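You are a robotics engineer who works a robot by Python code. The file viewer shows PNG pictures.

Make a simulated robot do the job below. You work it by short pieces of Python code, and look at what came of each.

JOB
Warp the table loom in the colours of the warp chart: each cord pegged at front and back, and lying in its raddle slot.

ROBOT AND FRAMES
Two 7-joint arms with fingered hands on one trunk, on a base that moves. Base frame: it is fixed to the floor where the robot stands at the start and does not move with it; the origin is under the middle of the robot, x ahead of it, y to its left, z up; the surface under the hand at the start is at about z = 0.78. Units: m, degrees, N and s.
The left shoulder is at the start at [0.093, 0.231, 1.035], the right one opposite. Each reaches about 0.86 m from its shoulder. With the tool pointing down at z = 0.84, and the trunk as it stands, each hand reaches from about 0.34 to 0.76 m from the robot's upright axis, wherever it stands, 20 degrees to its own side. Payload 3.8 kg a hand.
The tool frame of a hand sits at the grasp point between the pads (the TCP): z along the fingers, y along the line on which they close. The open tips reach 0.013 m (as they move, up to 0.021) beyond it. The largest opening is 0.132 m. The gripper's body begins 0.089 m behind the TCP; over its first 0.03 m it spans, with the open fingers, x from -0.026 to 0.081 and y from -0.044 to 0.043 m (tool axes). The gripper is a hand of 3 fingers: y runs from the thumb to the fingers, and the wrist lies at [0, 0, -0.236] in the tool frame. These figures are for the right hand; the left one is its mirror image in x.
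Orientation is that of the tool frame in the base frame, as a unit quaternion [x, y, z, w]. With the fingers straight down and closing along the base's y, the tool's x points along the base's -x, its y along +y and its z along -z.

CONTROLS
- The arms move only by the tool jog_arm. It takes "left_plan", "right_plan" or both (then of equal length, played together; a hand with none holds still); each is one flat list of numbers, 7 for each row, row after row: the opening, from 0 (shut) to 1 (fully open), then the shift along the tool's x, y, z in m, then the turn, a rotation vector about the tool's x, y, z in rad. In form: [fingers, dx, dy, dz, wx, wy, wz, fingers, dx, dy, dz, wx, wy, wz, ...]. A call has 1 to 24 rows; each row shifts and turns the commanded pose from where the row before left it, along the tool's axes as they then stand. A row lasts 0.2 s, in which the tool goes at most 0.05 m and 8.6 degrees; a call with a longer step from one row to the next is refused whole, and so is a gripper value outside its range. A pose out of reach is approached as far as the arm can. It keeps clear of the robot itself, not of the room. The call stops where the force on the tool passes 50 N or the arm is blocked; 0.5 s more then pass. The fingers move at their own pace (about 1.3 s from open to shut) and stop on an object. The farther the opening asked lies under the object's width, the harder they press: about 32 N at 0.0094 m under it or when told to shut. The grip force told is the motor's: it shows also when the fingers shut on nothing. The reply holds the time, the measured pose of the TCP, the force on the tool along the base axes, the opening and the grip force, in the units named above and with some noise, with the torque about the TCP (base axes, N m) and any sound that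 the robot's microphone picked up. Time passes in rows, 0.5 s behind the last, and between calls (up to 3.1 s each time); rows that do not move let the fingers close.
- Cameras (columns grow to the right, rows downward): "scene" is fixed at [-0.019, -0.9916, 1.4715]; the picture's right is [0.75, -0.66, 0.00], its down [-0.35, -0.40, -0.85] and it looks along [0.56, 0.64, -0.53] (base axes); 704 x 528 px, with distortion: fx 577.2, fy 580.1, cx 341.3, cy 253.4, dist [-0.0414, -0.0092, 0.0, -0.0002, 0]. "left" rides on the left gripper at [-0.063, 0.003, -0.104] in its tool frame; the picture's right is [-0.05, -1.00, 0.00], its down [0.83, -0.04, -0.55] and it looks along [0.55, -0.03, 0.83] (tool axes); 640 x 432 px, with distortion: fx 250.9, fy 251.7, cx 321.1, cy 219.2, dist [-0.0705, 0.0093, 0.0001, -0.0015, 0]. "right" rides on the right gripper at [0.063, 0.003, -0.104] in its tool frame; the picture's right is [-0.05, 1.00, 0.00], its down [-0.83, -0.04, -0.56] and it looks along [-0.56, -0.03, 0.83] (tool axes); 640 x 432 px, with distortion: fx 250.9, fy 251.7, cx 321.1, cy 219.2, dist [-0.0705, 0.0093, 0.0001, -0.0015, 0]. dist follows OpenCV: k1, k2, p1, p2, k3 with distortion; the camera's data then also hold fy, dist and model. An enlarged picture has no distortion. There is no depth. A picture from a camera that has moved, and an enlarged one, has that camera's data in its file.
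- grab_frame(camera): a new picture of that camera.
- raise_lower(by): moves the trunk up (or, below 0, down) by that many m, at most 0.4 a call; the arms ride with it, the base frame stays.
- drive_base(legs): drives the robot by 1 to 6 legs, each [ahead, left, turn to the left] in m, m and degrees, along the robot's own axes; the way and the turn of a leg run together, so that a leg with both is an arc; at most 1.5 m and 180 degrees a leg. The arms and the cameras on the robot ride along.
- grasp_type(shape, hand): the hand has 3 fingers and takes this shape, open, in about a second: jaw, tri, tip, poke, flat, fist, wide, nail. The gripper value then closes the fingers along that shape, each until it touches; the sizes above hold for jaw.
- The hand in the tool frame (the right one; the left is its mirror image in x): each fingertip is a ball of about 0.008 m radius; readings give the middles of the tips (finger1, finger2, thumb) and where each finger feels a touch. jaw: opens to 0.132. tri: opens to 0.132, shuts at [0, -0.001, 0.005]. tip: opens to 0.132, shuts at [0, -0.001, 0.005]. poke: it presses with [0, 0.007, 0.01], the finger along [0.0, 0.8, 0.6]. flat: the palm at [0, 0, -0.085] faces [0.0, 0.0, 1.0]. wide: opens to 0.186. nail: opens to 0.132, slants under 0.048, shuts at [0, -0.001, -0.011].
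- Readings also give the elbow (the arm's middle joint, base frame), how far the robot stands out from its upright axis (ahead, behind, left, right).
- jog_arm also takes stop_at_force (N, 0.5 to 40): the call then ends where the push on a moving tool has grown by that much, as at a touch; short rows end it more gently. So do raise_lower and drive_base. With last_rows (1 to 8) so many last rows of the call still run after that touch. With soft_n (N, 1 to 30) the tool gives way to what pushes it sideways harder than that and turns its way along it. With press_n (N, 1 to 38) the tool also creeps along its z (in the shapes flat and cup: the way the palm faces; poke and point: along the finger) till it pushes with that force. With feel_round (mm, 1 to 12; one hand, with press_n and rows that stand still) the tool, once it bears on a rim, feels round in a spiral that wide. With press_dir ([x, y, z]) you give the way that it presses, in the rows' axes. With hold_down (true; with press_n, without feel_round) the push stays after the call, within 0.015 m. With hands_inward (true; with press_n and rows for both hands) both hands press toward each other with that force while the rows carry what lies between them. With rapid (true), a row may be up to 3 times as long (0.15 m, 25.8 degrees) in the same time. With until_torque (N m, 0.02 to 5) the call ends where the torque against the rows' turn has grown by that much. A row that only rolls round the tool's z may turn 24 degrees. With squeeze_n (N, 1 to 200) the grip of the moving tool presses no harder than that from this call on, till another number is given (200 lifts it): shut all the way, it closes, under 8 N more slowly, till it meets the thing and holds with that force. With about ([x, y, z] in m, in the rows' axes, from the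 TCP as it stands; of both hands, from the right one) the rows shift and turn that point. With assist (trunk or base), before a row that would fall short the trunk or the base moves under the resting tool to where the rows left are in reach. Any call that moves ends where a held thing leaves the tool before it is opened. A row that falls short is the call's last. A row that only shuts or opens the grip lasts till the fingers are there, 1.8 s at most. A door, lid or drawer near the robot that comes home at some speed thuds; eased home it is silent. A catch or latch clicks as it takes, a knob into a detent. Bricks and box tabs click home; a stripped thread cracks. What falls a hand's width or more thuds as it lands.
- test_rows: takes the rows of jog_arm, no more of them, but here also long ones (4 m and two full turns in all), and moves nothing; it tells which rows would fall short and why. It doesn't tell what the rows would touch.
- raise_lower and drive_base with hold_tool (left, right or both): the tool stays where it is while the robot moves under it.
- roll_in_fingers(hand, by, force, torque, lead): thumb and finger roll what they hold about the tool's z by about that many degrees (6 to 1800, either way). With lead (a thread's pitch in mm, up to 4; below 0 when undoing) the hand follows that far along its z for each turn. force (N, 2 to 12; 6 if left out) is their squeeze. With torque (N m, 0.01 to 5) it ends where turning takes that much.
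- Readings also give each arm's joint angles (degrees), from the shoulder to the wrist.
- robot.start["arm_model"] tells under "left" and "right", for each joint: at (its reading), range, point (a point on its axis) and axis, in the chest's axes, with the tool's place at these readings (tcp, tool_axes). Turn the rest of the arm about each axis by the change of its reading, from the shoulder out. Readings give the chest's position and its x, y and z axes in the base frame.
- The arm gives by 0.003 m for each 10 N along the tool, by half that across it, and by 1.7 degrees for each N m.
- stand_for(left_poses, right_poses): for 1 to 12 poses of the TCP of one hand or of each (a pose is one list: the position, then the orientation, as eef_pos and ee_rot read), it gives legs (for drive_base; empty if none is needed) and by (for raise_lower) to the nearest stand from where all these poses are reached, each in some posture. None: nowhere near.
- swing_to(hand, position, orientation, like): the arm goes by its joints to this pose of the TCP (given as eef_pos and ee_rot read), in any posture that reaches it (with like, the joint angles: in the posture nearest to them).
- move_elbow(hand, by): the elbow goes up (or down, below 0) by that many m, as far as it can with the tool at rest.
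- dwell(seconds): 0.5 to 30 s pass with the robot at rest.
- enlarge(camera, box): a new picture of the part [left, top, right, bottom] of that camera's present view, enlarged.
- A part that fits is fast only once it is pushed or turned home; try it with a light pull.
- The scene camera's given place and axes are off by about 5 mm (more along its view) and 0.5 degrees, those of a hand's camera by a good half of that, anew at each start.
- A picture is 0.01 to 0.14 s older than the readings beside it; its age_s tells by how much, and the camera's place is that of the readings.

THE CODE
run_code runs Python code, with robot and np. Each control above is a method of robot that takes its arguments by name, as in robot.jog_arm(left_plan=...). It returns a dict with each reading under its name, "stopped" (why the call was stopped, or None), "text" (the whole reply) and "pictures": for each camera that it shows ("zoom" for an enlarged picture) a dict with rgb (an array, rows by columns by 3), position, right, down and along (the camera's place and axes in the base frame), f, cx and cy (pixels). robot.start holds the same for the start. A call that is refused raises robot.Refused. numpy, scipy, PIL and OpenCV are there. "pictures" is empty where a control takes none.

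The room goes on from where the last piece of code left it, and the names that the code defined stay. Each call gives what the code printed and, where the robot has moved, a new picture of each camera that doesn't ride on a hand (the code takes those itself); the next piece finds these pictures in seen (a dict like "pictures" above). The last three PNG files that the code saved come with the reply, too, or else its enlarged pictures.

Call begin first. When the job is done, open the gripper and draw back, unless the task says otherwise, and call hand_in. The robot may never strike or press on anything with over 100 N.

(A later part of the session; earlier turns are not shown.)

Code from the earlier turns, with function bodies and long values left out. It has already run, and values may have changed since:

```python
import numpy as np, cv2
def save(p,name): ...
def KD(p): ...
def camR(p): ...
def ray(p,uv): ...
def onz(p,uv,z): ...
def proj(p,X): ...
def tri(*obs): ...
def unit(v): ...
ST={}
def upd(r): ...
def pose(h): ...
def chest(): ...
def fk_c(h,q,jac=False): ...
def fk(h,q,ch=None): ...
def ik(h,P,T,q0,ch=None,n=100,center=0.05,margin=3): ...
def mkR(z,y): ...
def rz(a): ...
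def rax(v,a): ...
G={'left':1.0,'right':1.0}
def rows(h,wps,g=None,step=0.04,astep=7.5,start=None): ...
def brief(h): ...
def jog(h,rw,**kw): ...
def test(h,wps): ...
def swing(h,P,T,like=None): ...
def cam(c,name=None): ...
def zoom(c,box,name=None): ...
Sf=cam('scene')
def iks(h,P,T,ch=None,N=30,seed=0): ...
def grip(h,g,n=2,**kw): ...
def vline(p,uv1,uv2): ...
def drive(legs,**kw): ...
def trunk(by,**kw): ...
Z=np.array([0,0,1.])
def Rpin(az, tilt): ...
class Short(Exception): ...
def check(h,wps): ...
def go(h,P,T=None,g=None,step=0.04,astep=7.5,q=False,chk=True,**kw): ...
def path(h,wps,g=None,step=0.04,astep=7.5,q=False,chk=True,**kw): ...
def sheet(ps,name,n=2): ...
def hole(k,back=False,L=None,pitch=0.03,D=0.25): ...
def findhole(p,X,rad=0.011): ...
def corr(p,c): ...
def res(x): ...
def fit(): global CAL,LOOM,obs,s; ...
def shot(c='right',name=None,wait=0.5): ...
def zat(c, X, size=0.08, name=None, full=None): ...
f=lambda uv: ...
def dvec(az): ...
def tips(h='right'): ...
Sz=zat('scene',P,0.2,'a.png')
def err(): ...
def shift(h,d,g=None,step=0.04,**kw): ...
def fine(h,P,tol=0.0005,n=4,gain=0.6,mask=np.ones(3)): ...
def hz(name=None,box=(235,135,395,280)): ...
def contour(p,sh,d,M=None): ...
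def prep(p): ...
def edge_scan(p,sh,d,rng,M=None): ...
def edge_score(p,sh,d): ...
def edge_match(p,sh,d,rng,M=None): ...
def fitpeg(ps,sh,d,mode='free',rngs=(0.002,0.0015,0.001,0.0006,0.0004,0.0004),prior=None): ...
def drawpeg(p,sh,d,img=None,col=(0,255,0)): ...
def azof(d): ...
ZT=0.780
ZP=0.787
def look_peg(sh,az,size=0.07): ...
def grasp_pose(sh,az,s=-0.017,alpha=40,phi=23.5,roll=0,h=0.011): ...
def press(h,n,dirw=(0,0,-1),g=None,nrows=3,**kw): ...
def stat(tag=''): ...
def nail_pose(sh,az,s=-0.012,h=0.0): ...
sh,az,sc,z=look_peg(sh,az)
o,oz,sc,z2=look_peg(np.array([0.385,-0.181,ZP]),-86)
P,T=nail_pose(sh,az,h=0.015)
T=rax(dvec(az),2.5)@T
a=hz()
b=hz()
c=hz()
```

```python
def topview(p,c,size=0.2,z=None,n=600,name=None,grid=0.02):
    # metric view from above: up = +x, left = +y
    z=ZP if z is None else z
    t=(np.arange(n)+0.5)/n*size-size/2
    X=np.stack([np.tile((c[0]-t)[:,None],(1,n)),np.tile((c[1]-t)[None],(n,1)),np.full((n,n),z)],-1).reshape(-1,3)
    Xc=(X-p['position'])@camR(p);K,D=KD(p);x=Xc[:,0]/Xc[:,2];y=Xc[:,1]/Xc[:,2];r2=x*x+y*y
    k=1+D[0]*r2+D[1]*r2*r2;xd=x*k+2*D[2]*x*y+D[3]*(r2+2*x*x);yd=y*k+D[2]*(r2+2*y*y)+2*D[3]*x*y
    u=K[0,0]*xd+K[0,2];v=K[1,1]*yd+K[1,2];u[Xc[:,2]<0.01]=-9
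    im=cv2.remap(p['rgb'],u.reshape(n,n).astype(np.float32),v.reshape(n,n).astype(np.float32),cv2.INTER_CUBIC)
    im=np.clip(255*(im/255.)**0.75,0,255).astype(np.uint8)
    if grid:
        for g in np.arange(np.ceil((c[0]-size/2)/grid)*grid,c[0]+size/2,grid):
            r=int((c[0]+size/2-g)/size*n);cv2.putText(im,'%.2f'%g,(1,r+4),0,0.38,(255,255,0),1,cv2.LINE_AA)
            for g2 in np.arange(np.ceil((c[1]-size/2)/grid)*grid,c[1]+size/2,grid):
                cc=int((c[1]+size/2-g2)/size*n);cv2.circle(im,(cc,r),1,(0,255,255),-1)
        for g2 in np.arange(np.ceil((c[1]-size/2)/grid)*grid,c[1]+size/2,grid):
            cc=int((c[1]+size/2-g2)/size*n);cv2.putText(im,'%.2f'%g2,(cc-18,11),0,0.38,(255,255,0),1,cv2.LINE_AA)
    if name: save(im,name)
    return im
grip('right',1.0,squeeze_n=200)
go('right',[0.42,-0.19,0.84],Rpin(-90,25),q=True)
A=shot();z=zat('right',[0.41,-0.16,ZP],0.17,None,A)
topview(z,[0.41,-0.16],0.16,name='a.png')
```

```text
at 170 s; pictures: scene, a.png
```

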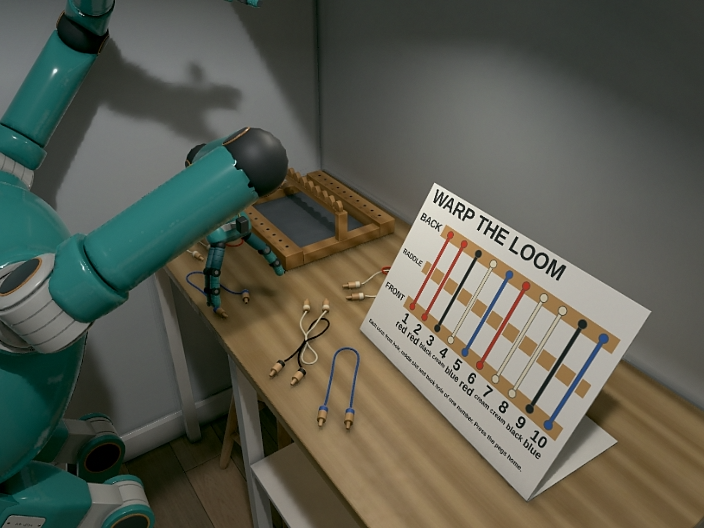

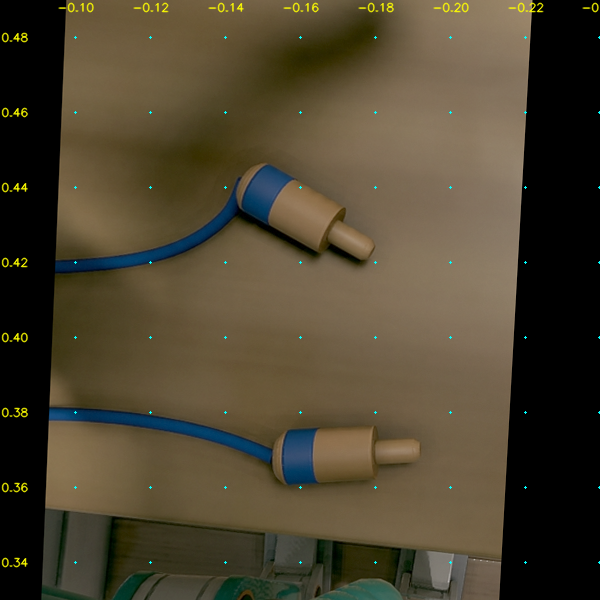

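```python
def refine_flat(z,sh,az,r=4,das=(-10,-5,0,5,10)):
    sh=np.array([sh[0],sh[1],ZP])
    best=max(((edge_score(z,sh+np.array([dx,dy,0])*1e-3,dvec(az+da)),dx,dy,da) for dx in range(-r,r+1) for dy in range(-r,r+1) for da in das))
    s,d,sc=fitpeg([z],sh+np.array([best[1],best[2],0])*1e-3,dvec(az+best[3]),'flat',rngs=(0.001,0.0007,0.0005,0.0004))
    return s,azof(d),sc
def look_peg(sh,az,size=0.07,r=3):
    A=shot();z=zat('right',sh+dvec(az)*-0.007,size,None,A)
    return (*refine_flat(z,sh,az,r,(-4,0,4)),z)
sh,az,sc=refine_flat(z,[0.4285,-0.168],-117);print(sh,az,sc)
upd(robot.grasp_type(shape='nail',hand='right'));grip('right',0.16)
P,_=nail_pose(sh,az);T=Rpin(az+180,0)
path('right',[(P+Z*0.05,Rpin(-20,0)),(P+Z*0.03,T)])
sh,az,sc,z=look_peg(sh,az);print(sh,az,sc)
P,_=nail_pose(sh,az,s=-0.0115);T=Rpin(az+180,0)
go('right',P+Z*0.014,T,q=True);print(fine('right',P+Z*0.014,mask=np.array([1,1,0])))
a=hz(box=(190,110,450,300))
shift('right',[0,0,-0.02],step=0.002,stop_at_force=2);stat('down')
b=hz(box=(190,110,450,300));sheet([a,b],'a.png')
```

```text
[ 0.4284 -0.1685  0.787 ] -118.64190908465282 0.54
right t 178.6 p [ 0.4342 -0.1582  0.8109] z [ 0.001 -0.002 -1.   ] y [ 0.88  -0.476  0.002] F [-0.1, -0.1, 0.0] w 0.0211 gf 0.0 q [129.5, 55.7, -87.1, 114.4, -79.3, 80.1, -72.5] stop None
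[ 0.4283 -0.168   0.787 ] -119.28479369246823 1.0
[ 0.1  0.3 -0.9]
down p [ 0.4353 -0.1576  0.7764] F [-0.2, -0.5, 1.9] w 0.0209 gf 0.0 tipz [0.0069 0.0077 0.0086] touch [[0.0114, 0.0172, -0.0031], None, None] stopped in row 11 (right hand): the force on the tool changed by as much as was asked; the commanded pose now lies on the row's line, as far along as the tool got
at 183 s; pictures: scene, a.png
```

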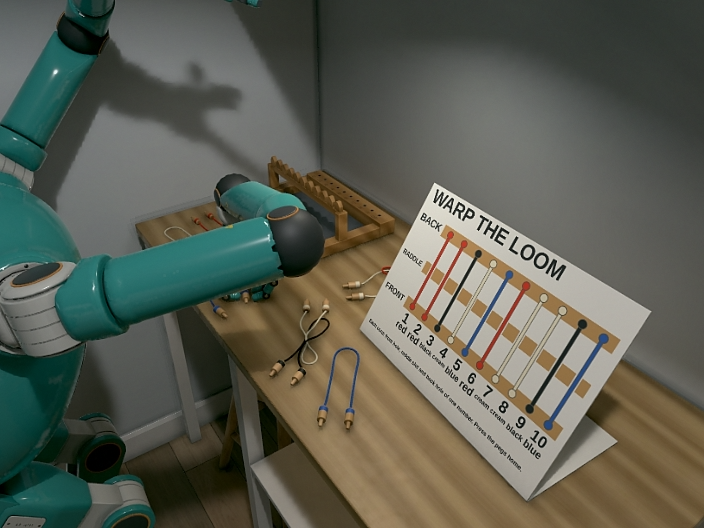

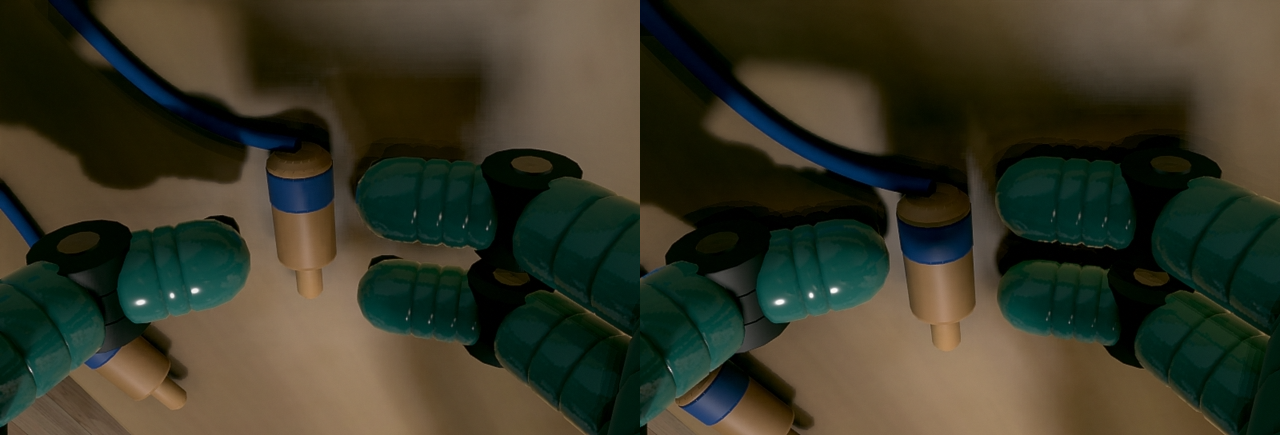

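```python
press('right',3,nrows=3);stat('press')
press('right',3,g=0.0,squeeze_n=5);stat('shut');a=hz();print(ST['right_fingertips'])
shift('right',[0.004,0,0.025],step=0.008);stat('lift');b=hz();print(ST['right_fingertips'])
upd(robot.dwell(seconds=5));stat('wait');c=hz();print(ST['right_fingertips'])
sheet([a,b,c],'a.png',3)
```

```text
press p [ 0.4354 -0.1576  0.7763] F [0.6, -0.1, 3.1] w 0.0209 gf 0.0 tipz [0.0069 0.0076 0.0085] touch [[0.0111, 0.0164, -0.0028], [-0.012, 0.0175, -0.0038], None] 
shut p [ 0.4356 -0.1577  0.7759] F [0.6, 1.1, 3.6] w 0.0114 gf 4.7 tipz [0.0072 0.0065 0.0082] touch [[0.0106, 0.0083, -0.0085], [-0.0119, 0.0093, -0.007], [-0.0008, -0.0083, -0.0109]] 
[[0.0115, 0.0127, -0.0113], [-0.0121, 0.0127, -0.0107], [-0.0004, -0.0153, -0.0122]]
lift p [ 0.4397 -0.1562  0.8004] F [0.9, -0.1, 0.8] w 0.0101 gf 5.6 tipz [0.0315 0.031  0.0327] touch [[0.0109, 0.0065, -0.0101], [-0.0122, 0.0068, -0.0099], [0.0, -0.0078, -0.0113]] 
[[0.0119, 0.0116, -0.0112], [-0.0121, 0.0127, -0.0107], [-0.0004, -0.0153, -0.0122]]
wait p [ 0.4398 -0.1561  0.8001] F [-0.2, 0.0, 0.3] w 0.01 gf 4.9 tipz [0.0313 0.0305 0.0324] touch [[0.0113, 0.0064, -0.0097], [-0.0117, 0.0064, -0.0101], [0.0002, -0.0082, -0.0112]] 
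[[0.0119, 0.0116, -0.0112], [-0.0125, 0.012, -0.0105], [-0.0004, -0.0153, -0.0122]]
at 191 s; pictures: scene, a.png
```

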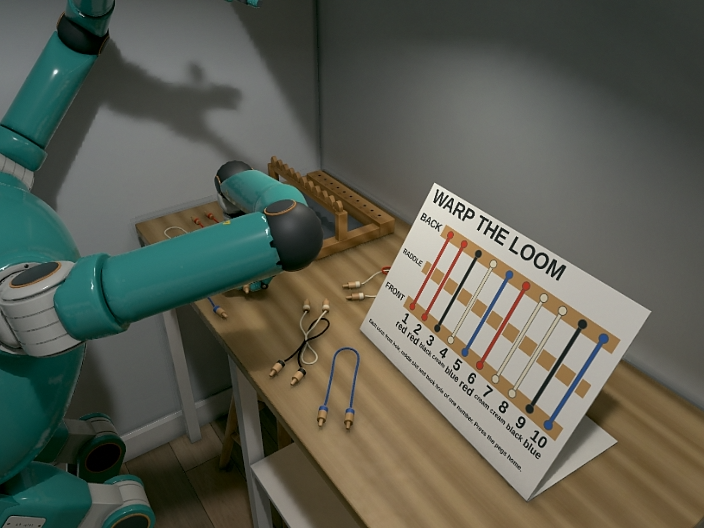

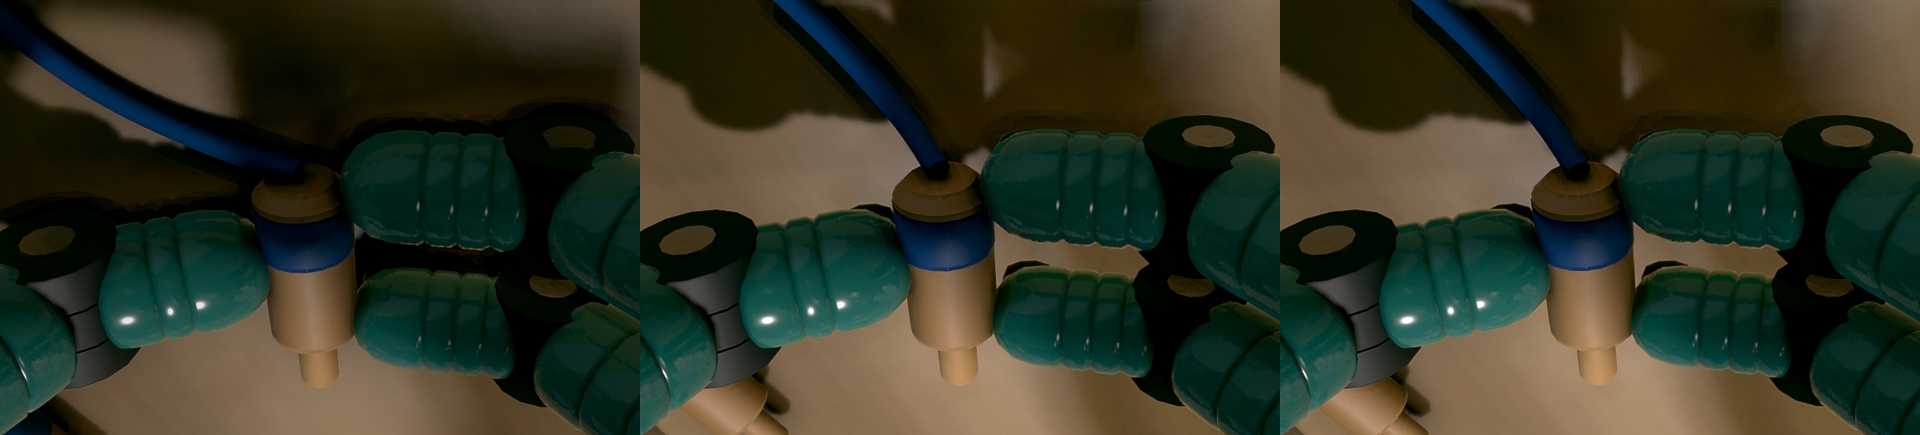

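```python
def ony(p,uv,y):
    o,d=ray(p,uv);return o+d*(y-o[1])/d[1]
for uv in [(493,290),(493,333),(470,286),(412,95),(467,150),(345,150)]: print(uv,ony(Sz,uv,-0.3075)-np.array([0.3132,-0.3075,1.049]))
def inhand(sh_t,d_t,search=True,box=(235,135,395,280),rng=3,ang=(0,)):
    z=hz(box=box);p,R=z['tool'];sh_t=np.array(sh_t,float);d_t=unit(d_t)
    c=[]
    for a in ang:
        dd=rax([0,1,0],a)@d_t;piv=sh_t-d_t*0.013
        for dx in range(-rng,rng+1):
            for dy in range(-2,3):
                s=p+R@(piv+dd*0.013+np.array([dx*0.83,dy,dx*0.56])*1e-3);c.append((edge_score(z,s,R@dd),s,R@dd))
    _,s,d=max(c,key=lambda t:t[0])
    s,d,sc=fitpeg([z],s,d,rngs=(0.0012,0.001,0.0007,0.0005,0.0004,0.0004))
    return R.T@(s-p),R.T@d,sc,drawpeg(z,s,d)
st,dt,sc,im=inhand([-0.012,-0.001,-0.011],[-1,0,0]);print(st,dt,sc,st+dt*0.012);save(im,'a.png')
zat('scene',pose('right')[0]+Z*0.1,0.5,'b.png');
for psi in (30,45,60,90):
  for gam in (8,):
    T=Rpin(83-psi,90-gam);P=hole(10)+Z*0.03
    q,e,a=ik('right',P,T,ST['right_joint angles']);print(psi,q.round(),round(e,4),fk('right',q)[2][[3,5]].round(3).tolist())
```

```text
(493, 290) [ 0.0782  0.     -0.1645]
(493, 333) [ 0.0769  0.     -0.1792]
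(470, 286) [ 0.0708  0.     -0.1595]
(412, 95) [ 0.0587  0.     -0.0893]
(467, 150) [ 0.0741  0.     -0.1142]
(345, 150) [ 0.0367  0.     -0.0974]
[-0.0134  0.0007 -0.0095] [-0.9991  0.0105 -0.0405] 0.64 [-0.0254  0.0008 -0.01  ]
30 [  63.   51.  -33.  113. -117.   23.  -94.] 0.0 [[0.236, -0.504, 0.819], [0.437, -0.292, 0.882]]
45 [  51.   25.  -16.  121. -149.   46.  -88.] 0.0001 [[0.192, -0.398, 0.719], [0.394, -0.249, 0.882]]
60 [  44.  -10.   -6.  125. -161.   57. -107.] 0.0364 [[0.133, -0.218, 0.692], [0.361, -0.199, 0.884]]
90 [ 142.   24. -124.  117. -155.  100.   54.] 0.0001 [[0.383, -0.267, 1.11], [0.346, -0.077, 0.882]]
at 191 s; pictures: a.png, b.png
```

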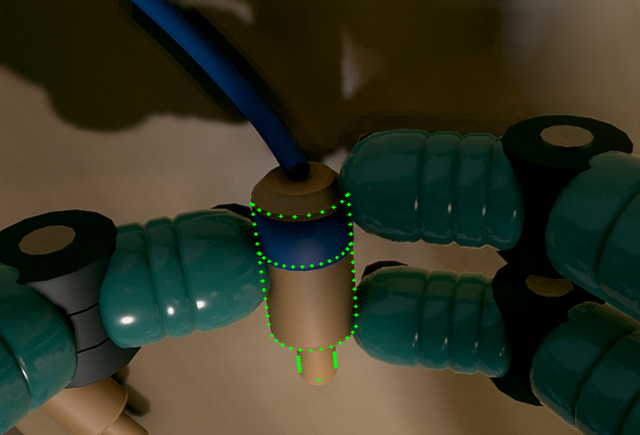

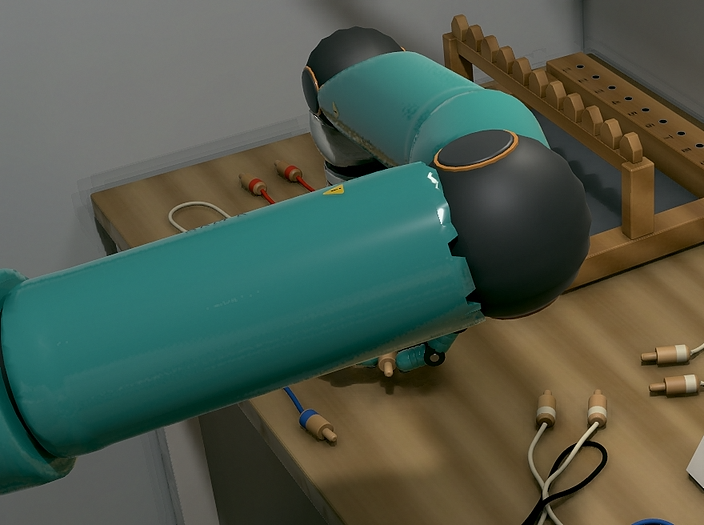

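```python
for uv in [(238,140),(238,161),(227,138),(199,46),(225,72),(167,72),(221,125),(186,125)]: print(uv,ony(Sf,uv,-0.3075)-np.array([0.3132,-0.3075,1.049]))
def selfmotion(h,P,T,q0,ch=None,n=40,stepdeg=6):
    out=[]
    for sg in(1,-1):
        q=np.array(q0,float);prev=None;l=[]
        for i in range(n):
            J=fk_c(h,q,True)[2];nv=np.linalg.svd(J)[2][-1]
            if prev is None: nv=nv*np.sign(nv[2])*sg
            elif nv@prev<0: nv=-nv
            prev=nv;q2,e,a=ik(h,P,T,q+nv*stepdeg*2,ch,n=20,center=0)
            if e>0.001 or a>0.5 or np.abs(q2-q).max()<2: break
            q=q2;l.append(q)
        out=l[::-1]+[np.array(q0)] if sg==1 else out+l
    return out
for psi in (30,45,60):
    T=Rpin(83-psi,82);P=hole(10)+Z*0.03
    for m,q in iks('right',P,T,N=12)[:2]:
        print('psi',psi)
        for q in selfmotion('right',P,T,q)[::3]: print('  ',q.round(),fk('right',q)[2][3].round(3))
```

```text
(238, 140) [0.0694 0.     0.1263]
(238, 161) [0.066  0.     0.0953]
(227, 138) [0.0521 0.     0.1336]
(199, 46) [0.026  0.     0.2618]
(225, 72) [0.0595 0.     0.2235]
(167, 72) [-0.0219  0.      0.2378]
(221, 125) [0.045  0.     0.1541]
(186, 125) [-0.0066  0.      0.1662]
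psi 30
   [ 62. -20.  30. 113.  43. -91.  33.] [ 0.207 -0.167  0.739]
   [ 55.  -6.  15. 113.  52. -78.  45.] [ 0.198 -0.243  0.709]
   [ 53.  15.  -1. 112.  61. -59.  58.] [ 0.2   -0.351  0.71 ]
   [ 56.  35. -17. 113.  65. -39.  71.] [ 0.216 -0.448  0.756]
   [ 64.  52. -34. 113.  62. -22.  88.] [ 0.238 -0.508  0.826]
   [ 73.  60. -48. 114.  46. -12. 112.] [ 0.255 -0.529  0.876]
   [ 78.  63. -56. 114.  23.  -9. 138.] [ 0.263 -0.534  0.902]
   [ 82.  65. -62. 114.  -0.  -8. 164.] [ 0.269 -0.536  0.921]
psi 30
   [  62.  -19.   30.  113. -136.   90. -146.] [ 0.206 -0.17   0.737]
   [  54.   -1.   11.  113. -126.   74. -132.] [ 0.198 -0.267  0.705]
   [  53.   20.   -5.  112. -118.   55. -119.] [ 0.203 -0.375  0.717]
   [  58.   40.  -21.  113. -114.   35. -105.] [ 0.221 -0.465  0.771]
   [  66.   54.  -38.  113. -121.   19.  -87.] [ 0.243 -0.515  0.84 ]
   [  74.   61.  -50.  114. -139.   11.  -62.] [ 0.257 -0.531  0.883]
   [  79.   64.  -57.  114. -161.    9.  -38.] [ 0.264 -0.535  0.906]
psi 45
   [ 51. -20.  14. 121.  32. -73.  45.] [ 0.158 -0.17   0.716]
   [ 48.   1.  -1. 121.  35. -60.  65.] [ 0.165 -0.277  0.692]
   [ 50.  21. -14. 121.  32. -48.  88.] [ 0.187 -0.381  0.711]
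   [ 57.  38. -27. 121.  23. -39. 113.] [ 0.216 -0.457  0.762]
   [ 65.  51. -41. 122.  10. -34. 139.] [ 0.243 -0.5    0.821]
   [ 77.  59. -56. 122.  -5. -34. 164.] [ 0.268 -0.521  0.882]
psi 45
   [  95.   65.  -80.  123.  -21.  -38. -169.] [ 0.297 -0.522  0.958]
   [ 109.   65.  -97.  123.  -29.  -42. -154.] [ 0.314 -0.509  1.007]
   [ 127.   61. -120.  123.  -35.  -50. -136.] [ 0.335 -0.474  1.071]
   [ 143.   49. -141.  122.  -37.  -61. -118.] [ 0.353 -0.408  1.133]
psi 60
   [ 43. -19.  -1. 124.  10. -57.  62.] [ 0.124 -0.175  0.704]
   [ 46.   2. -13. 125.   5. -54.  89.] [ 0.152 -0.278  0.687]
   [ 52.  21. -25. 125.  -1. -54. 115.] [ 0.193 -0.373  0.712]
   [ 62.  38. -39. 126.  -7. -55. 141.] [ 0.239 -0.445  0.771]
   [ 76.  50. -57. 126. -12. -59. 165.] [ 0.284 -0.483  0.85 ]
psi 60
   [ 101.   57.  -87.  127.  -16.  -65. -169.] [ 0.33  -0.484  0.96 ]
   [ 118.   56. -107.  127.  -17.  -69. -153.] [ 0.351 -0.458  1.028]
   [ 136.   47. -128.  126.  -16.  -75. -134.] [ 0.367 -0.399  1.103]
   [ 149.   35. -144.  125.  -13.  -79. -115.] [ 0.366 -0.323  1.154]
at 191 s; pictures: none, as the robot has not moved
```

```python
Tst=Rpin(63,85)
wps=[([0.47,-0.15,0.86],Rpin(62,10)),([0.54,-0.14,0.90],Rpin(63,50)),(hole(10)+Z*0.07,Tst)]
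for w in wps:
    go('right',*w,step=0.02,astep=6);print(ST['right_elbow'])
    if ST['stopped']: break
st,dt,sc,im=inhand(st,dt);print(st,dt,sc,st+dt*0.012);save(im,'a.png')
zat('scene',pose('right')[0],0.25,'b.png');
```

```text
right t 192.7 p [ 0.4703 -0.1481  0.8616] z [ 0.082  0.15  -0.985] y [ 0.884 -0.467  0.003] F [0.2, 0.9, 1.0] w 0.0101 gf 5.5 q [129.2, 59.9, -80.2, 110.9, -77.7, 78.1, -78.9] stop None
[0.3366, -0.4586, 1.0971]
right t 194.5 p [ 0.539  -0.142   0.8977] z [ 0.349  0.682 -0.643] y [ 0.889 -0.458 -0.003] F [-0.2, 0.3, 0.1] w 0.0101 gf 5.1 q [111.1, 75.7, -69.2, 114.3, -78.0, 40.3, -96.5] stop None
[0.2747, -0.5413, 1.0453]
right t 196.4 p [ 0.5798 -0.1071  0.89  ] z [ 0.451  0.889 -0.082] y [ 0.892 -0.453 -0.002] F [-0.3, -0.1, -0.3] w 0.0104 gf 5.7 q [74.1, 59.3, -43.1, 106.3, -60.5, 17.2, -140.1] stop None
[0.2603, -0.5311, 0.8866]
[-0.0142 -0.0016 -0.0076] [-1.     -0.0001 -0.0007] 0.62 [-0.0262 -0.0017 -0.0076]
at 196 s; pictures: scene, a.png, b.png
```

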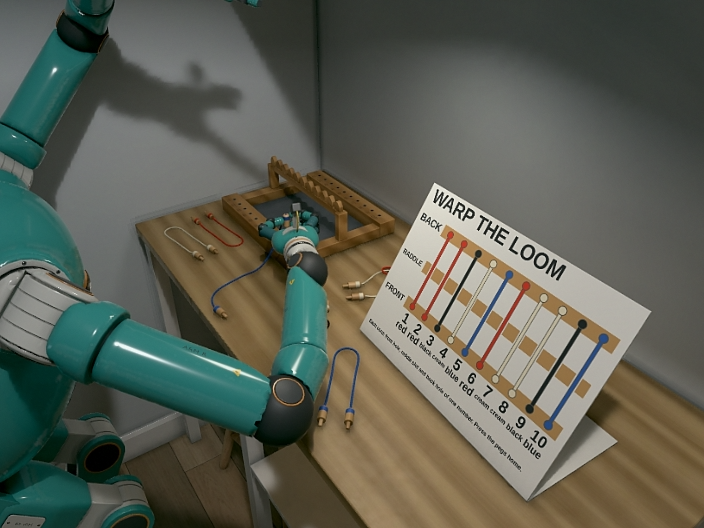

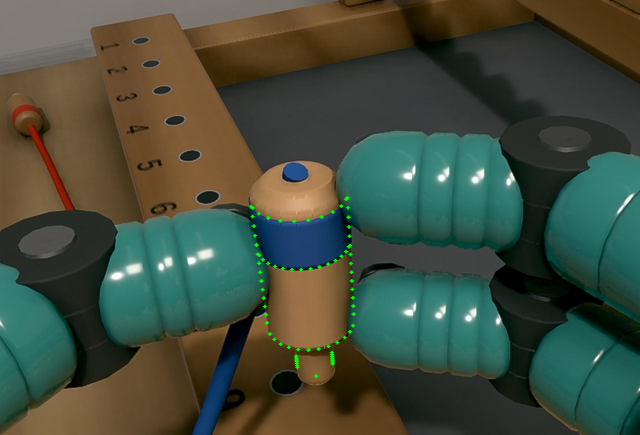

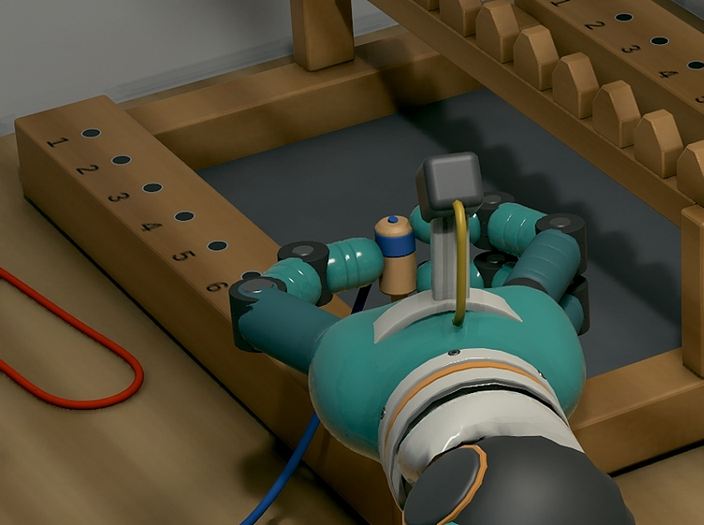

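```python
r=upd(robot.move_elbow(hand='right',by=0.06));brief('right');print(ST['right_elbow'])
tip_t=np.array([-0.0257,-0.001,-0.009])
R=pose('right')[1]
Pt=hole(10)+Z*0.015-R@tip_t
go('right',Pt,Tst,step=0.01,stop_at_force=5);print(ST['right_elbow'])
st,dt,sc,im=inhand(st,dt);print(st,dt,sc,st+dt*0.012)
z=hz(box=(260,200,380,300));im=z['rgb'].copy()
p,R=pose('right')
for X,c in ((hole(10),(255,0,0)),(p+R@tip_t,(0,255,0))): cv2.circle(im,tuple(int(v) for v in proj(z,X)),3,c,-1)
save(im,'a.png');print(p+R@tip_t-hole(10))
zat('scene',pose('right')[0]+np.array([-0.12,-0.2,0]),0.6,'b.png');
```

```text
right t 197.5 p [ 0.5796 -0.1068  0.8902] z [ 0.451  0.889 -0.083] y [ 0.892 -0.453  0.   ] F [-0.2, -0.6, -0.5] w 0.0104 gf 5.0 q [83.0, 65.1, -56.9, 106.8, -26.0, 10.2, -169.4] stop None
[0.2716, -0.5362, 0.9294]
right t 199.3 p [ 0.5845 -0.0958  0.8595] z [ 0.448  0.889 -0.093] y [ 0.893 -0.45  -0.003] F [0.1, 0.2, -1.1] w 0.0104 gf 5.0 q [80.7, 61.0, -56.7, 103.7, -28.3, 10.8, -170.9] stop None
[0.2753, -0.5234, 0.9104]
[-0.0133 -0.0013 -0.0094] [-0.9998 -0.0026  0.0195] 0.65 [-0.0253 -0.0013 -0.0091]
[ 0.0001 -0.0002  0.0153]
at 199 s; pictures: scene, a.png, b.png
```

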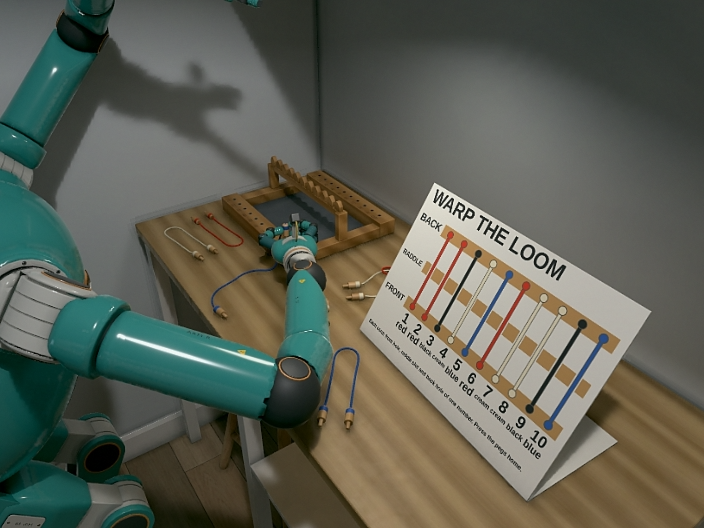

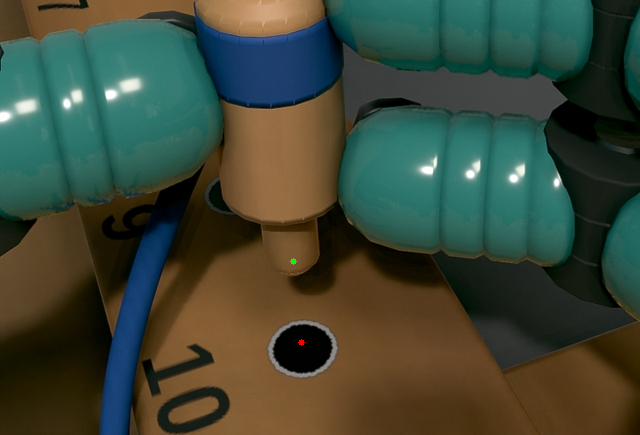

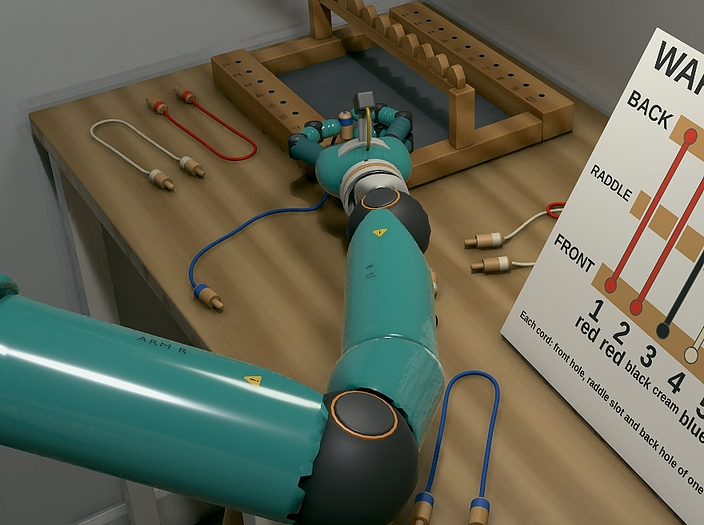

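```python
H10=onz(z,(302,349),0.819);print(H10-hole(10))
Pt=H10+Z*0.004-R@tip_t
go('right',Pt,None,step=0.005,stop_at_force=4);print(fine('right',Pt,mask=np.array([1,1,0])))
a=hz(box=(260,200,380,300))
shift('right',[0,0,-0.012],step=0.001,stop_at_force=2);stat('down');p,R=pose('right');print(p+R@tip_t-H10,ST['right_wrist_torque'])
b=hz(box=(260,200,380,300));sheet([a,b],'a.png')
```

```text
[-0.0003 -0.0006 -0.0004]
right t 200.3 p [ 0.5827 -0.0932  0.8473] z [ 0.448  0.89  -0.089] y [ 0.893 -0.45  -0.003] F [-0.2, -0.5, -0.3] w 0.0104 gf 5.2 q [76.8, 58.7, -52.8, 102.8, -38.4, 12.4, -163.9] stop None
[ 0.2 -0.3 -1.2]
down p [ 0.584  -0.0962  0.8406] F [-0.5, -0.6, -0.4] w 0.01 gf 5.1 tipz [0.0738 0.0504 0.0614] touch [[0.0109, 0.0064, -0.0109], [-0.0107, 0.0046, -0.0111], [0.0003, -0.0085, -0.0111]] stopped in row 11 (right hand): the force on the tool changed by as much as was asked; the commanded pose now lies on the row's line, as far along as the tool got
[-0.0001  0.0001 -0.0032] [0.01, -0.01, -0.01]
at 205 s; pictures: scene, a.png
```

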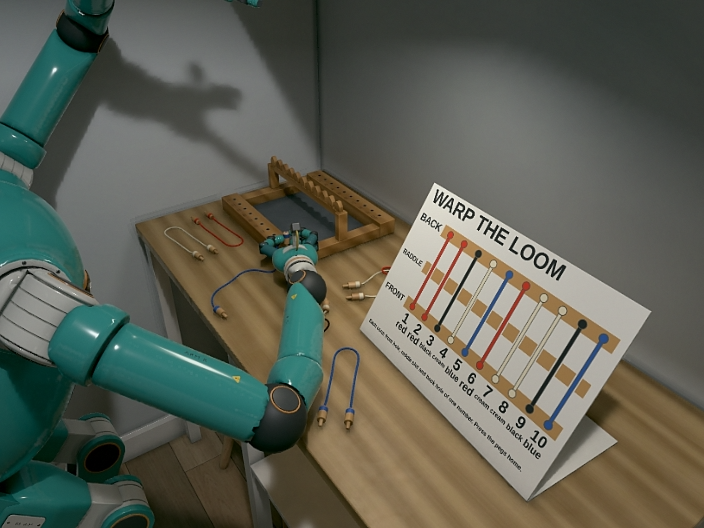

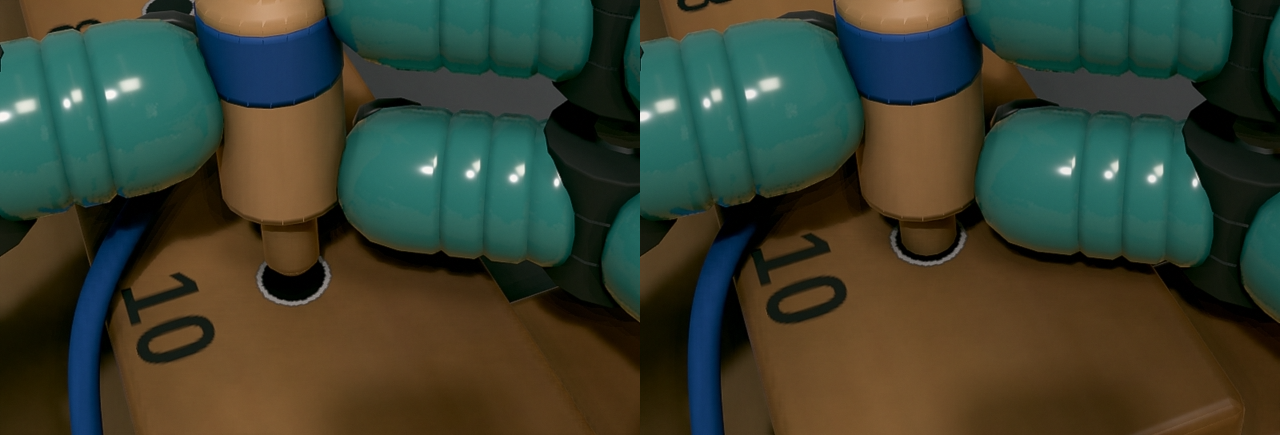

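```python
press('right',3,nrows=5);stat('press');p,R=pose('right');print(p+R@tip_t-H10,ST['right_wrist_torque'])
a=hz(box=(240,140,400,290))
grip('right',0.125,n=3);stat('open');b=hz(box=(240,140,400,290))
upd(robot.dwell(seconds=1));c=hz(box=(240,140,400,290))
sheet([a,b,c],'a.png',3)
```

```text
press p [ 0.5835 -0.096   0.8395] F [-0.6, 0.1, 3.1] w 0.01 gf 4.7 tipz [0.0716 0.0493 0.0603] touch [[0.0117, 0.006, -0.0118], [-0.0117, 0.006, -0.0117], [-0.0002, -0.0076, -0.0106]] 
[-0.0006  0.0003 -0.0043] [-0.01, 0.05, -0.02]
open p [ 0.5841 -0.0968  0.838 ] F [-1.0, 0.7, -0.1] w 0.0168 gf 0.0 tipz [0.0711 0.0472 0.0589] touch [[0.0117, 0.006, -0.0118], [-0.0117, 0.006, -0.0117], [-0.0002, -0.0076, -0.0106]]
at 208 s; pictures: scene, a.png
```

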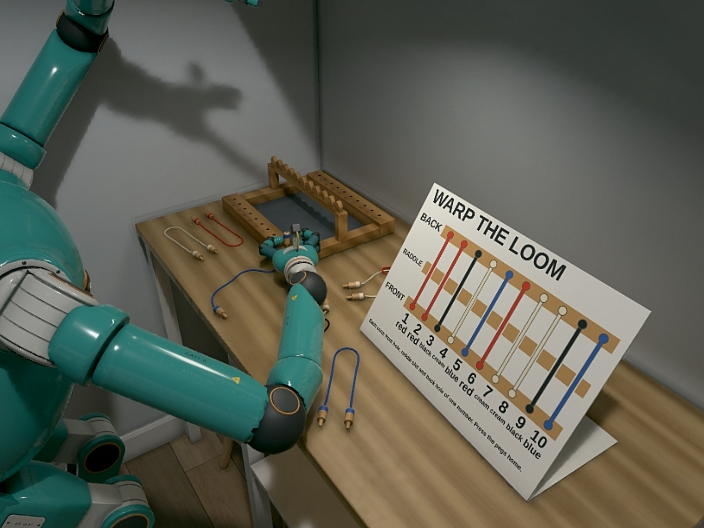

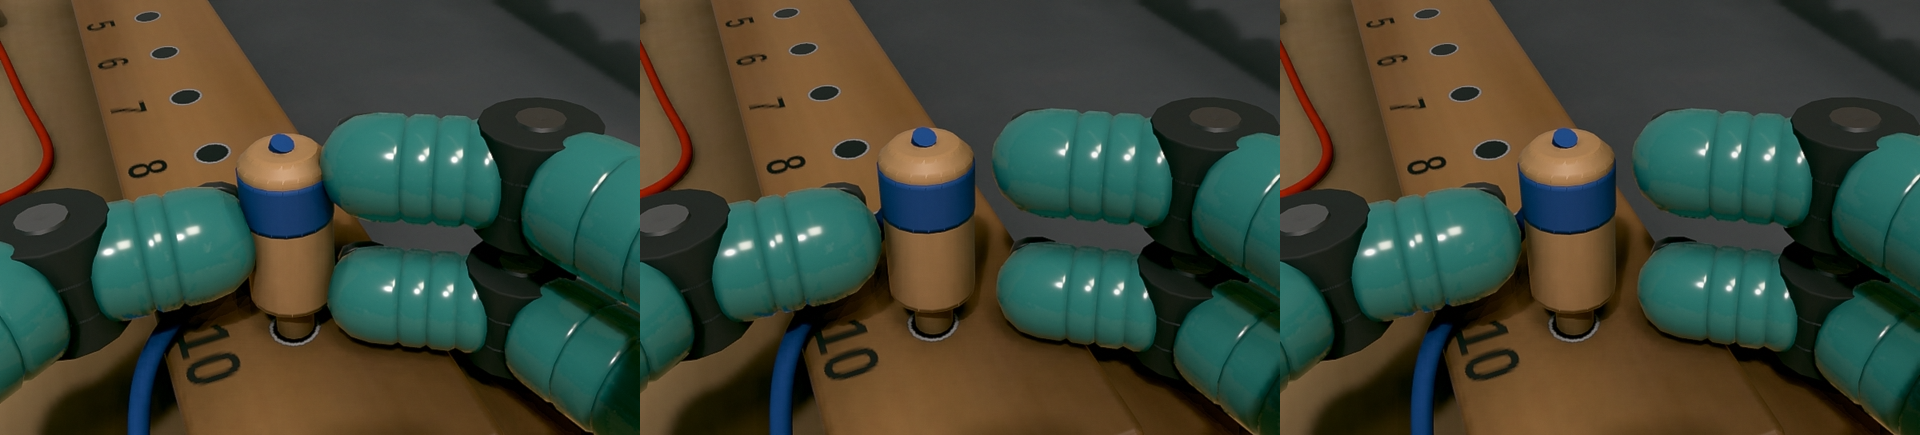

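```python
shift('right',[0,0,0.0025]);grip('right',0.0,squeeze_n=10);stat('shut')
def sounds(r): return [l for l in r['text'].split('\n') if any(k in l.lower() for k in('sound','hear','click','thud'))]
for F in (4,6,8):
    r=press('right',F,nrows=4);stat('press');p,R=pose('right');print(F,p+R@tip_t-H10,ST['right_wrist_torque'],sounds(r))
a=hz(box=(240,140,400,290))
grip('right',0.15,n=3);stat('open');b=hz(box=(240,140,400,290))
sheet([a,b],'a.png')
```

```text
shut p [ 0.5835 -0.096   0.8414] F [-0.6, 0.2, 0.2] w 0.0099 gf 9.8 tipz [0.0741 0.0507 0.0629] touch [[0.0101, 0.0063, -0.0111], [-0.0114, 0.0051, -0.0103], [0.0008, -0.0073, -0.0106]] 
press p [ 0.5843 -0.0959  0.8386] F [0.2, 0.4, 2.4] w 0.0097 gf 10.8 tipz [0.0714 0.0479 0.0601] touch [[0.0101, 0.0069, -0.0106], [-0.0115, 0.0053, -0.0115], [0.0004, -0.0077, -0.0108]] 
4 [ 0.0002  0.0003 -0.0052] [-0.06, -0.01, 0.01] []
press p [ 0.5834 -0.0955  0.8377] F [-0.1, -0.1, 6.2] w 0.0097 gf 9.8 tipz [0.0704 0.047  0.0591] touch [[0.0113, 0.0075, -0.0108], [-0.0115, 0.0056, -0.0114], [-0.0002, -0.009, -0.0112]] 
6 [-0.0007  0.0008 -0.0061] [-0.03, 0.06, -0.02] []
press p [ 0.5833 -0.096   0.8385] F [-0.4, 0.7, 7.5] w 0.0098 gf 9.7 tipz [0.0713 0.0481 0.0592] touch [[0.0123, 0.0065, -0.0109], [-0.0126, 0.0087, -0.0107], [-0.0002, -0.0075, -0.0111]] 
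8 [-0.0008  0.0003 -0.0053] [-0.11, 0.06, -0.02] []
open p [ 0.5832 -0.0964  0.839 ] F [-0.3, 0.4, 0.3] w 0.0205 gf 0.2 tipz [0.072  0.0482 0.0603] touch [None, [-0.0194, 0.0196, -0.0101], None]
at 216 s; pictures: scene, a.png
```

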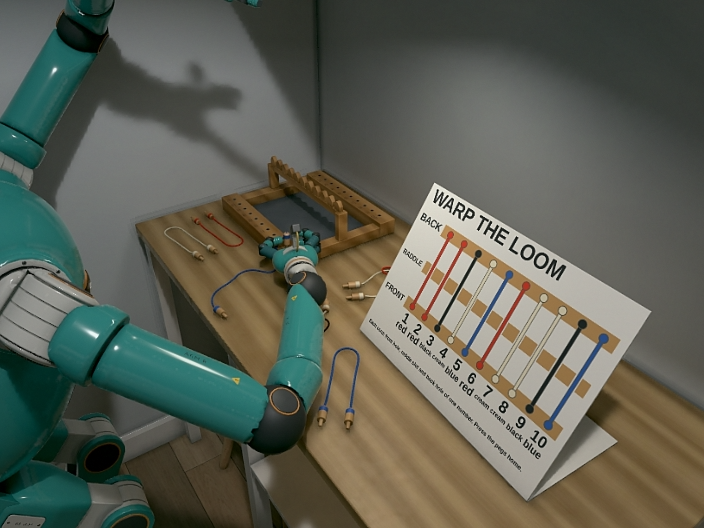

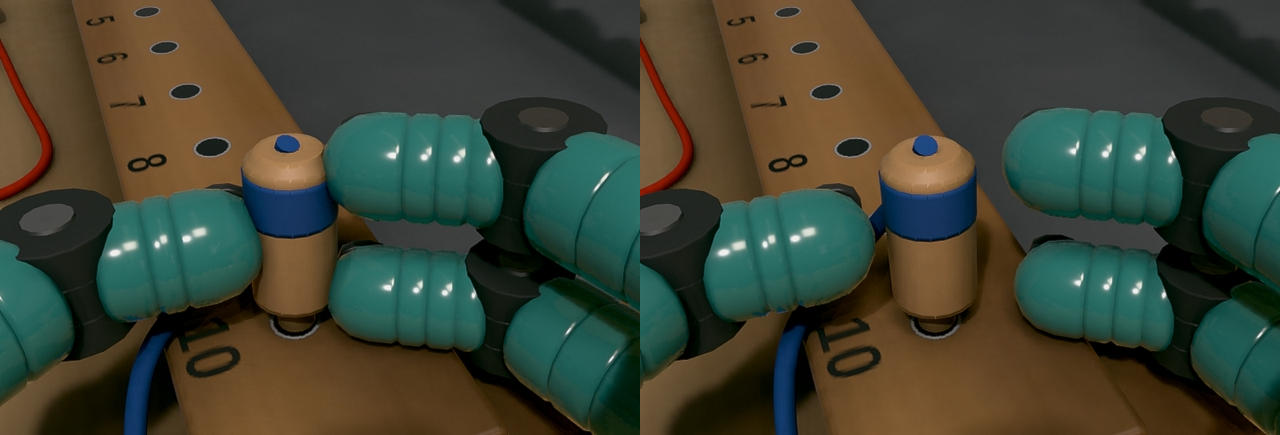

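```python
grip('right',0.22,squeeze_n=200)
p,R=pose('right')
path('right',[(p+Z*0.003,R),(p+Z*0.006-R[:,2]*0.035,R),(p+Z*0.07-R[:,2]*0.035,R)],step=0.015)
upd(robot.grasp_type(shape='tip',hand='right'));grip('right',0.25)
TV=Rpin(-97,0)
wps=[(hole(10)+np.array([-0.02,-0.01,0.09]),Rpin(63,40)),(hole(10)+np.array([-0.02,-0.0,0.08]),Rpin(40,0)),(hole(10)+np.array([-0.01,0,0.07]),Rpin(-40,0)),(hole(10)+Z*0.055,TV)]
path('right',wps);print(ST['right_elbow'])
A=shot();z=zat('right',hole(10)+Z*0.015,0.08,None,A)
s,d,sc=fitpeg([z],hole(10)+Z*0.006,-Z);print(s-hole(10),d,sc);save(drawpeg(z,s,d),'a.png')
```

```text
right t 218.8 p [ 0.5705 -0.1265  0.9069] z [ 0.447  0.89  -0.094] y [ 0.893 -0.449 -0.003] F [0.5, -0.5, 0.3] w 0.0283 gf 0.2 q [74.6, 64.8, -42.9, 109.1, -54.2, 17.3, -142.2] stop None
right t 229.5 p [ 0.5763 -0.1079  0.8746] z [-0.001 -0.001 -1.   ] y [-0.992  0.124  0.001] F [-0.4, 0.1, -0.3] w 0.0326 gf 0.1 q [149.8, 33.3, -115.5, 68.9, -49.0, 74.4, 53.6] stop None
[0.3613, -0.3055, 1.1735]
[-0.0004 -0.0015  0.0084] [-0.0483 -0.0376 -0.9981] 1.0
at 230 s; pictures: scene, a.png
```

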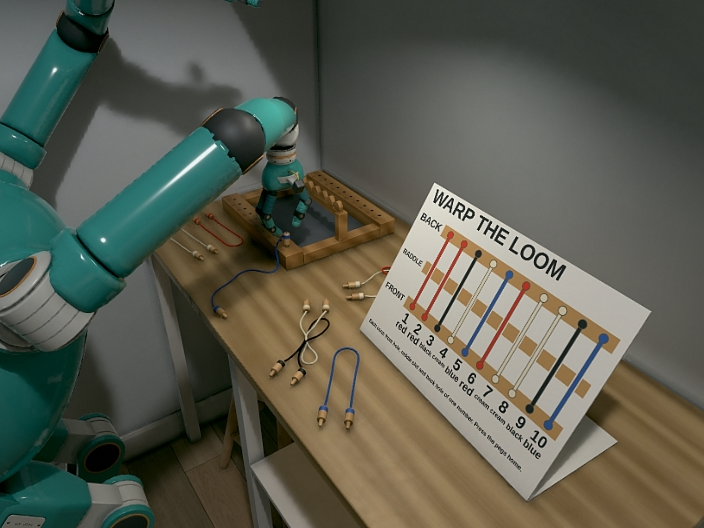

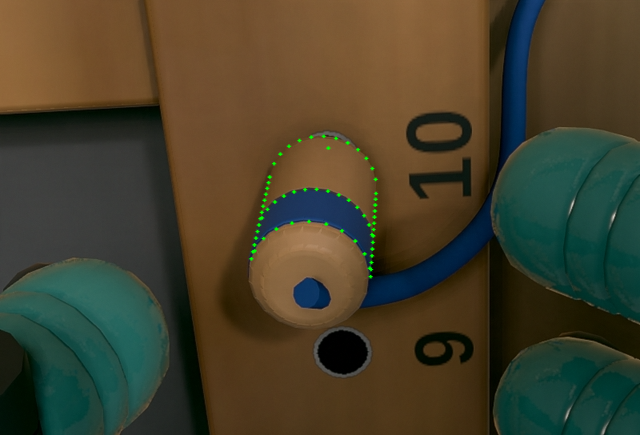

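```python
grip('right',0.2)
c=s+d*-0.017
Pt=np.array([c[0],c[1],0.8475])-TV@np.array([0,0.0025,0])
go('right',Pt+Z*0.012,TV,q=True);print(fine('right',Pt+Z*0.012))
go('right',Pt,None,step=0.004,stop_at_force=3);a=hz()
grip('right',0.0,squeeze_n=10);stat('shut');print(ST['right_fingertips']);b=hz()
for i in range(3):
    r=shift('right',[0,0,0.003]);stat('up')
shift('right',[0,0,0.015],step=0.005);stat('up');print(ST['right_fingertips'])
st,dt,sc,im=inhand([0,0.0025,0.021],[0,0,1]);print(st,dt,sc)
upd(robot.dwell(seconds=8));stat('wait')
st,dt,sc,im2=inhand(st,dt);print(st,dt,sc)
sheet([a,b,im,im2],'a.png')
```

```text
[ 0.2 -0.1 -0.2]
right t 234.9 p [ 0.5805 -0.1079  0.8469] z [-0.003 -0.003 -1.   ] y [-0.993  0.119  0.003] F [-0.8, 0.0, 0.4] w 0.0256 gf 0.1 q [147.0, 32.2, -116.0, 68.3, -50.4, 72.1, 53.5] stop None
shut p [ 0.5804 -0.1079  0.8472] F [-0.1, -0.2, 0.0] w 0.0018 gf 10.0 tipz [0.0622 0.0608 0.0632] touch [[0.0057, 0.0036, 0.0055], [-0.0075, 0.0083, 0.0056], [-0.0006, -0.0051, 0.0041]] 
[[0.0114, 0.003, 0.005], [-0.0126, 0.0124, 0.0064], [0.0003, -0.0115, 0.004]]
up p [ 0.5803 -0.1066  0.8496] F [0.0, -0.4, -0.8] w 0.0011 gf 6.8 tipz [0.0665 0.0635 0.0658] touch [[0.0053, 0.0007, 0.0021], [-0.007, 0.0083, 0.0056], [0.0003, -0.0033, 0.0042]] 
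up p [ 0.5795 -0.1066  0.8528] F [0.4, -0.8, -0.7] w 0.0011 gf 7.3 tipz [0.0697 0.0667 0.069 ] touch [[0.0053, 0.0009, 0.002], [-0.0077, 0.0097, 0.0055], [0.0003, -0.0033, 0.0037]] 
up p [ 0.5813 -0.107   0.8577] F [0.3, -0.1, 0.1] w 0.0011 gf 7.2 tipz [0.0746 0.0716 0.0739] touch [[0.0051, 0.0014, 0.0017], [-0.007, 0.0089, 0.0059], [0.0002, -0.0024, 0.0035]] 
up p [ 0.5814 -0.1062  0.8719] F [0.1, 0.6, 0.5] w 0.0011 gf 7.0 tipz [0.0888 0.0858 0.0881] touch [[0.005, 0.0011, 0.0019], [-0.006, 0.0089, 0.006], [0.0004, -0.0023, 0.0042]] 
[[0.0116, -0.0005, 0.0031], [-0.0117, 0.013, 0.0061], [-0.0001, -0.0084, 0.0038]]
[-0.0122  0.0015  0.0202] [-0.3606  0.0122  0.9326] 0.27
wait p [ 0.5813 -0.1063  0.8718] F [-0.2, 0.5, -0.3] w 0.0011 gf 7.3 tipz [0.0887 0.0857 0.088 ] touch [[0.0047, 0.0005, 0.0021], [-0.0068, 0.0092, 0.0063], [-0.0005, -0.0031, 0.0044]] 
[-0.0115  0.0012  0.0128] [-0.4702  0.0085  0.8825] 0.7
at 247 s; pictures: scene, a.png
```

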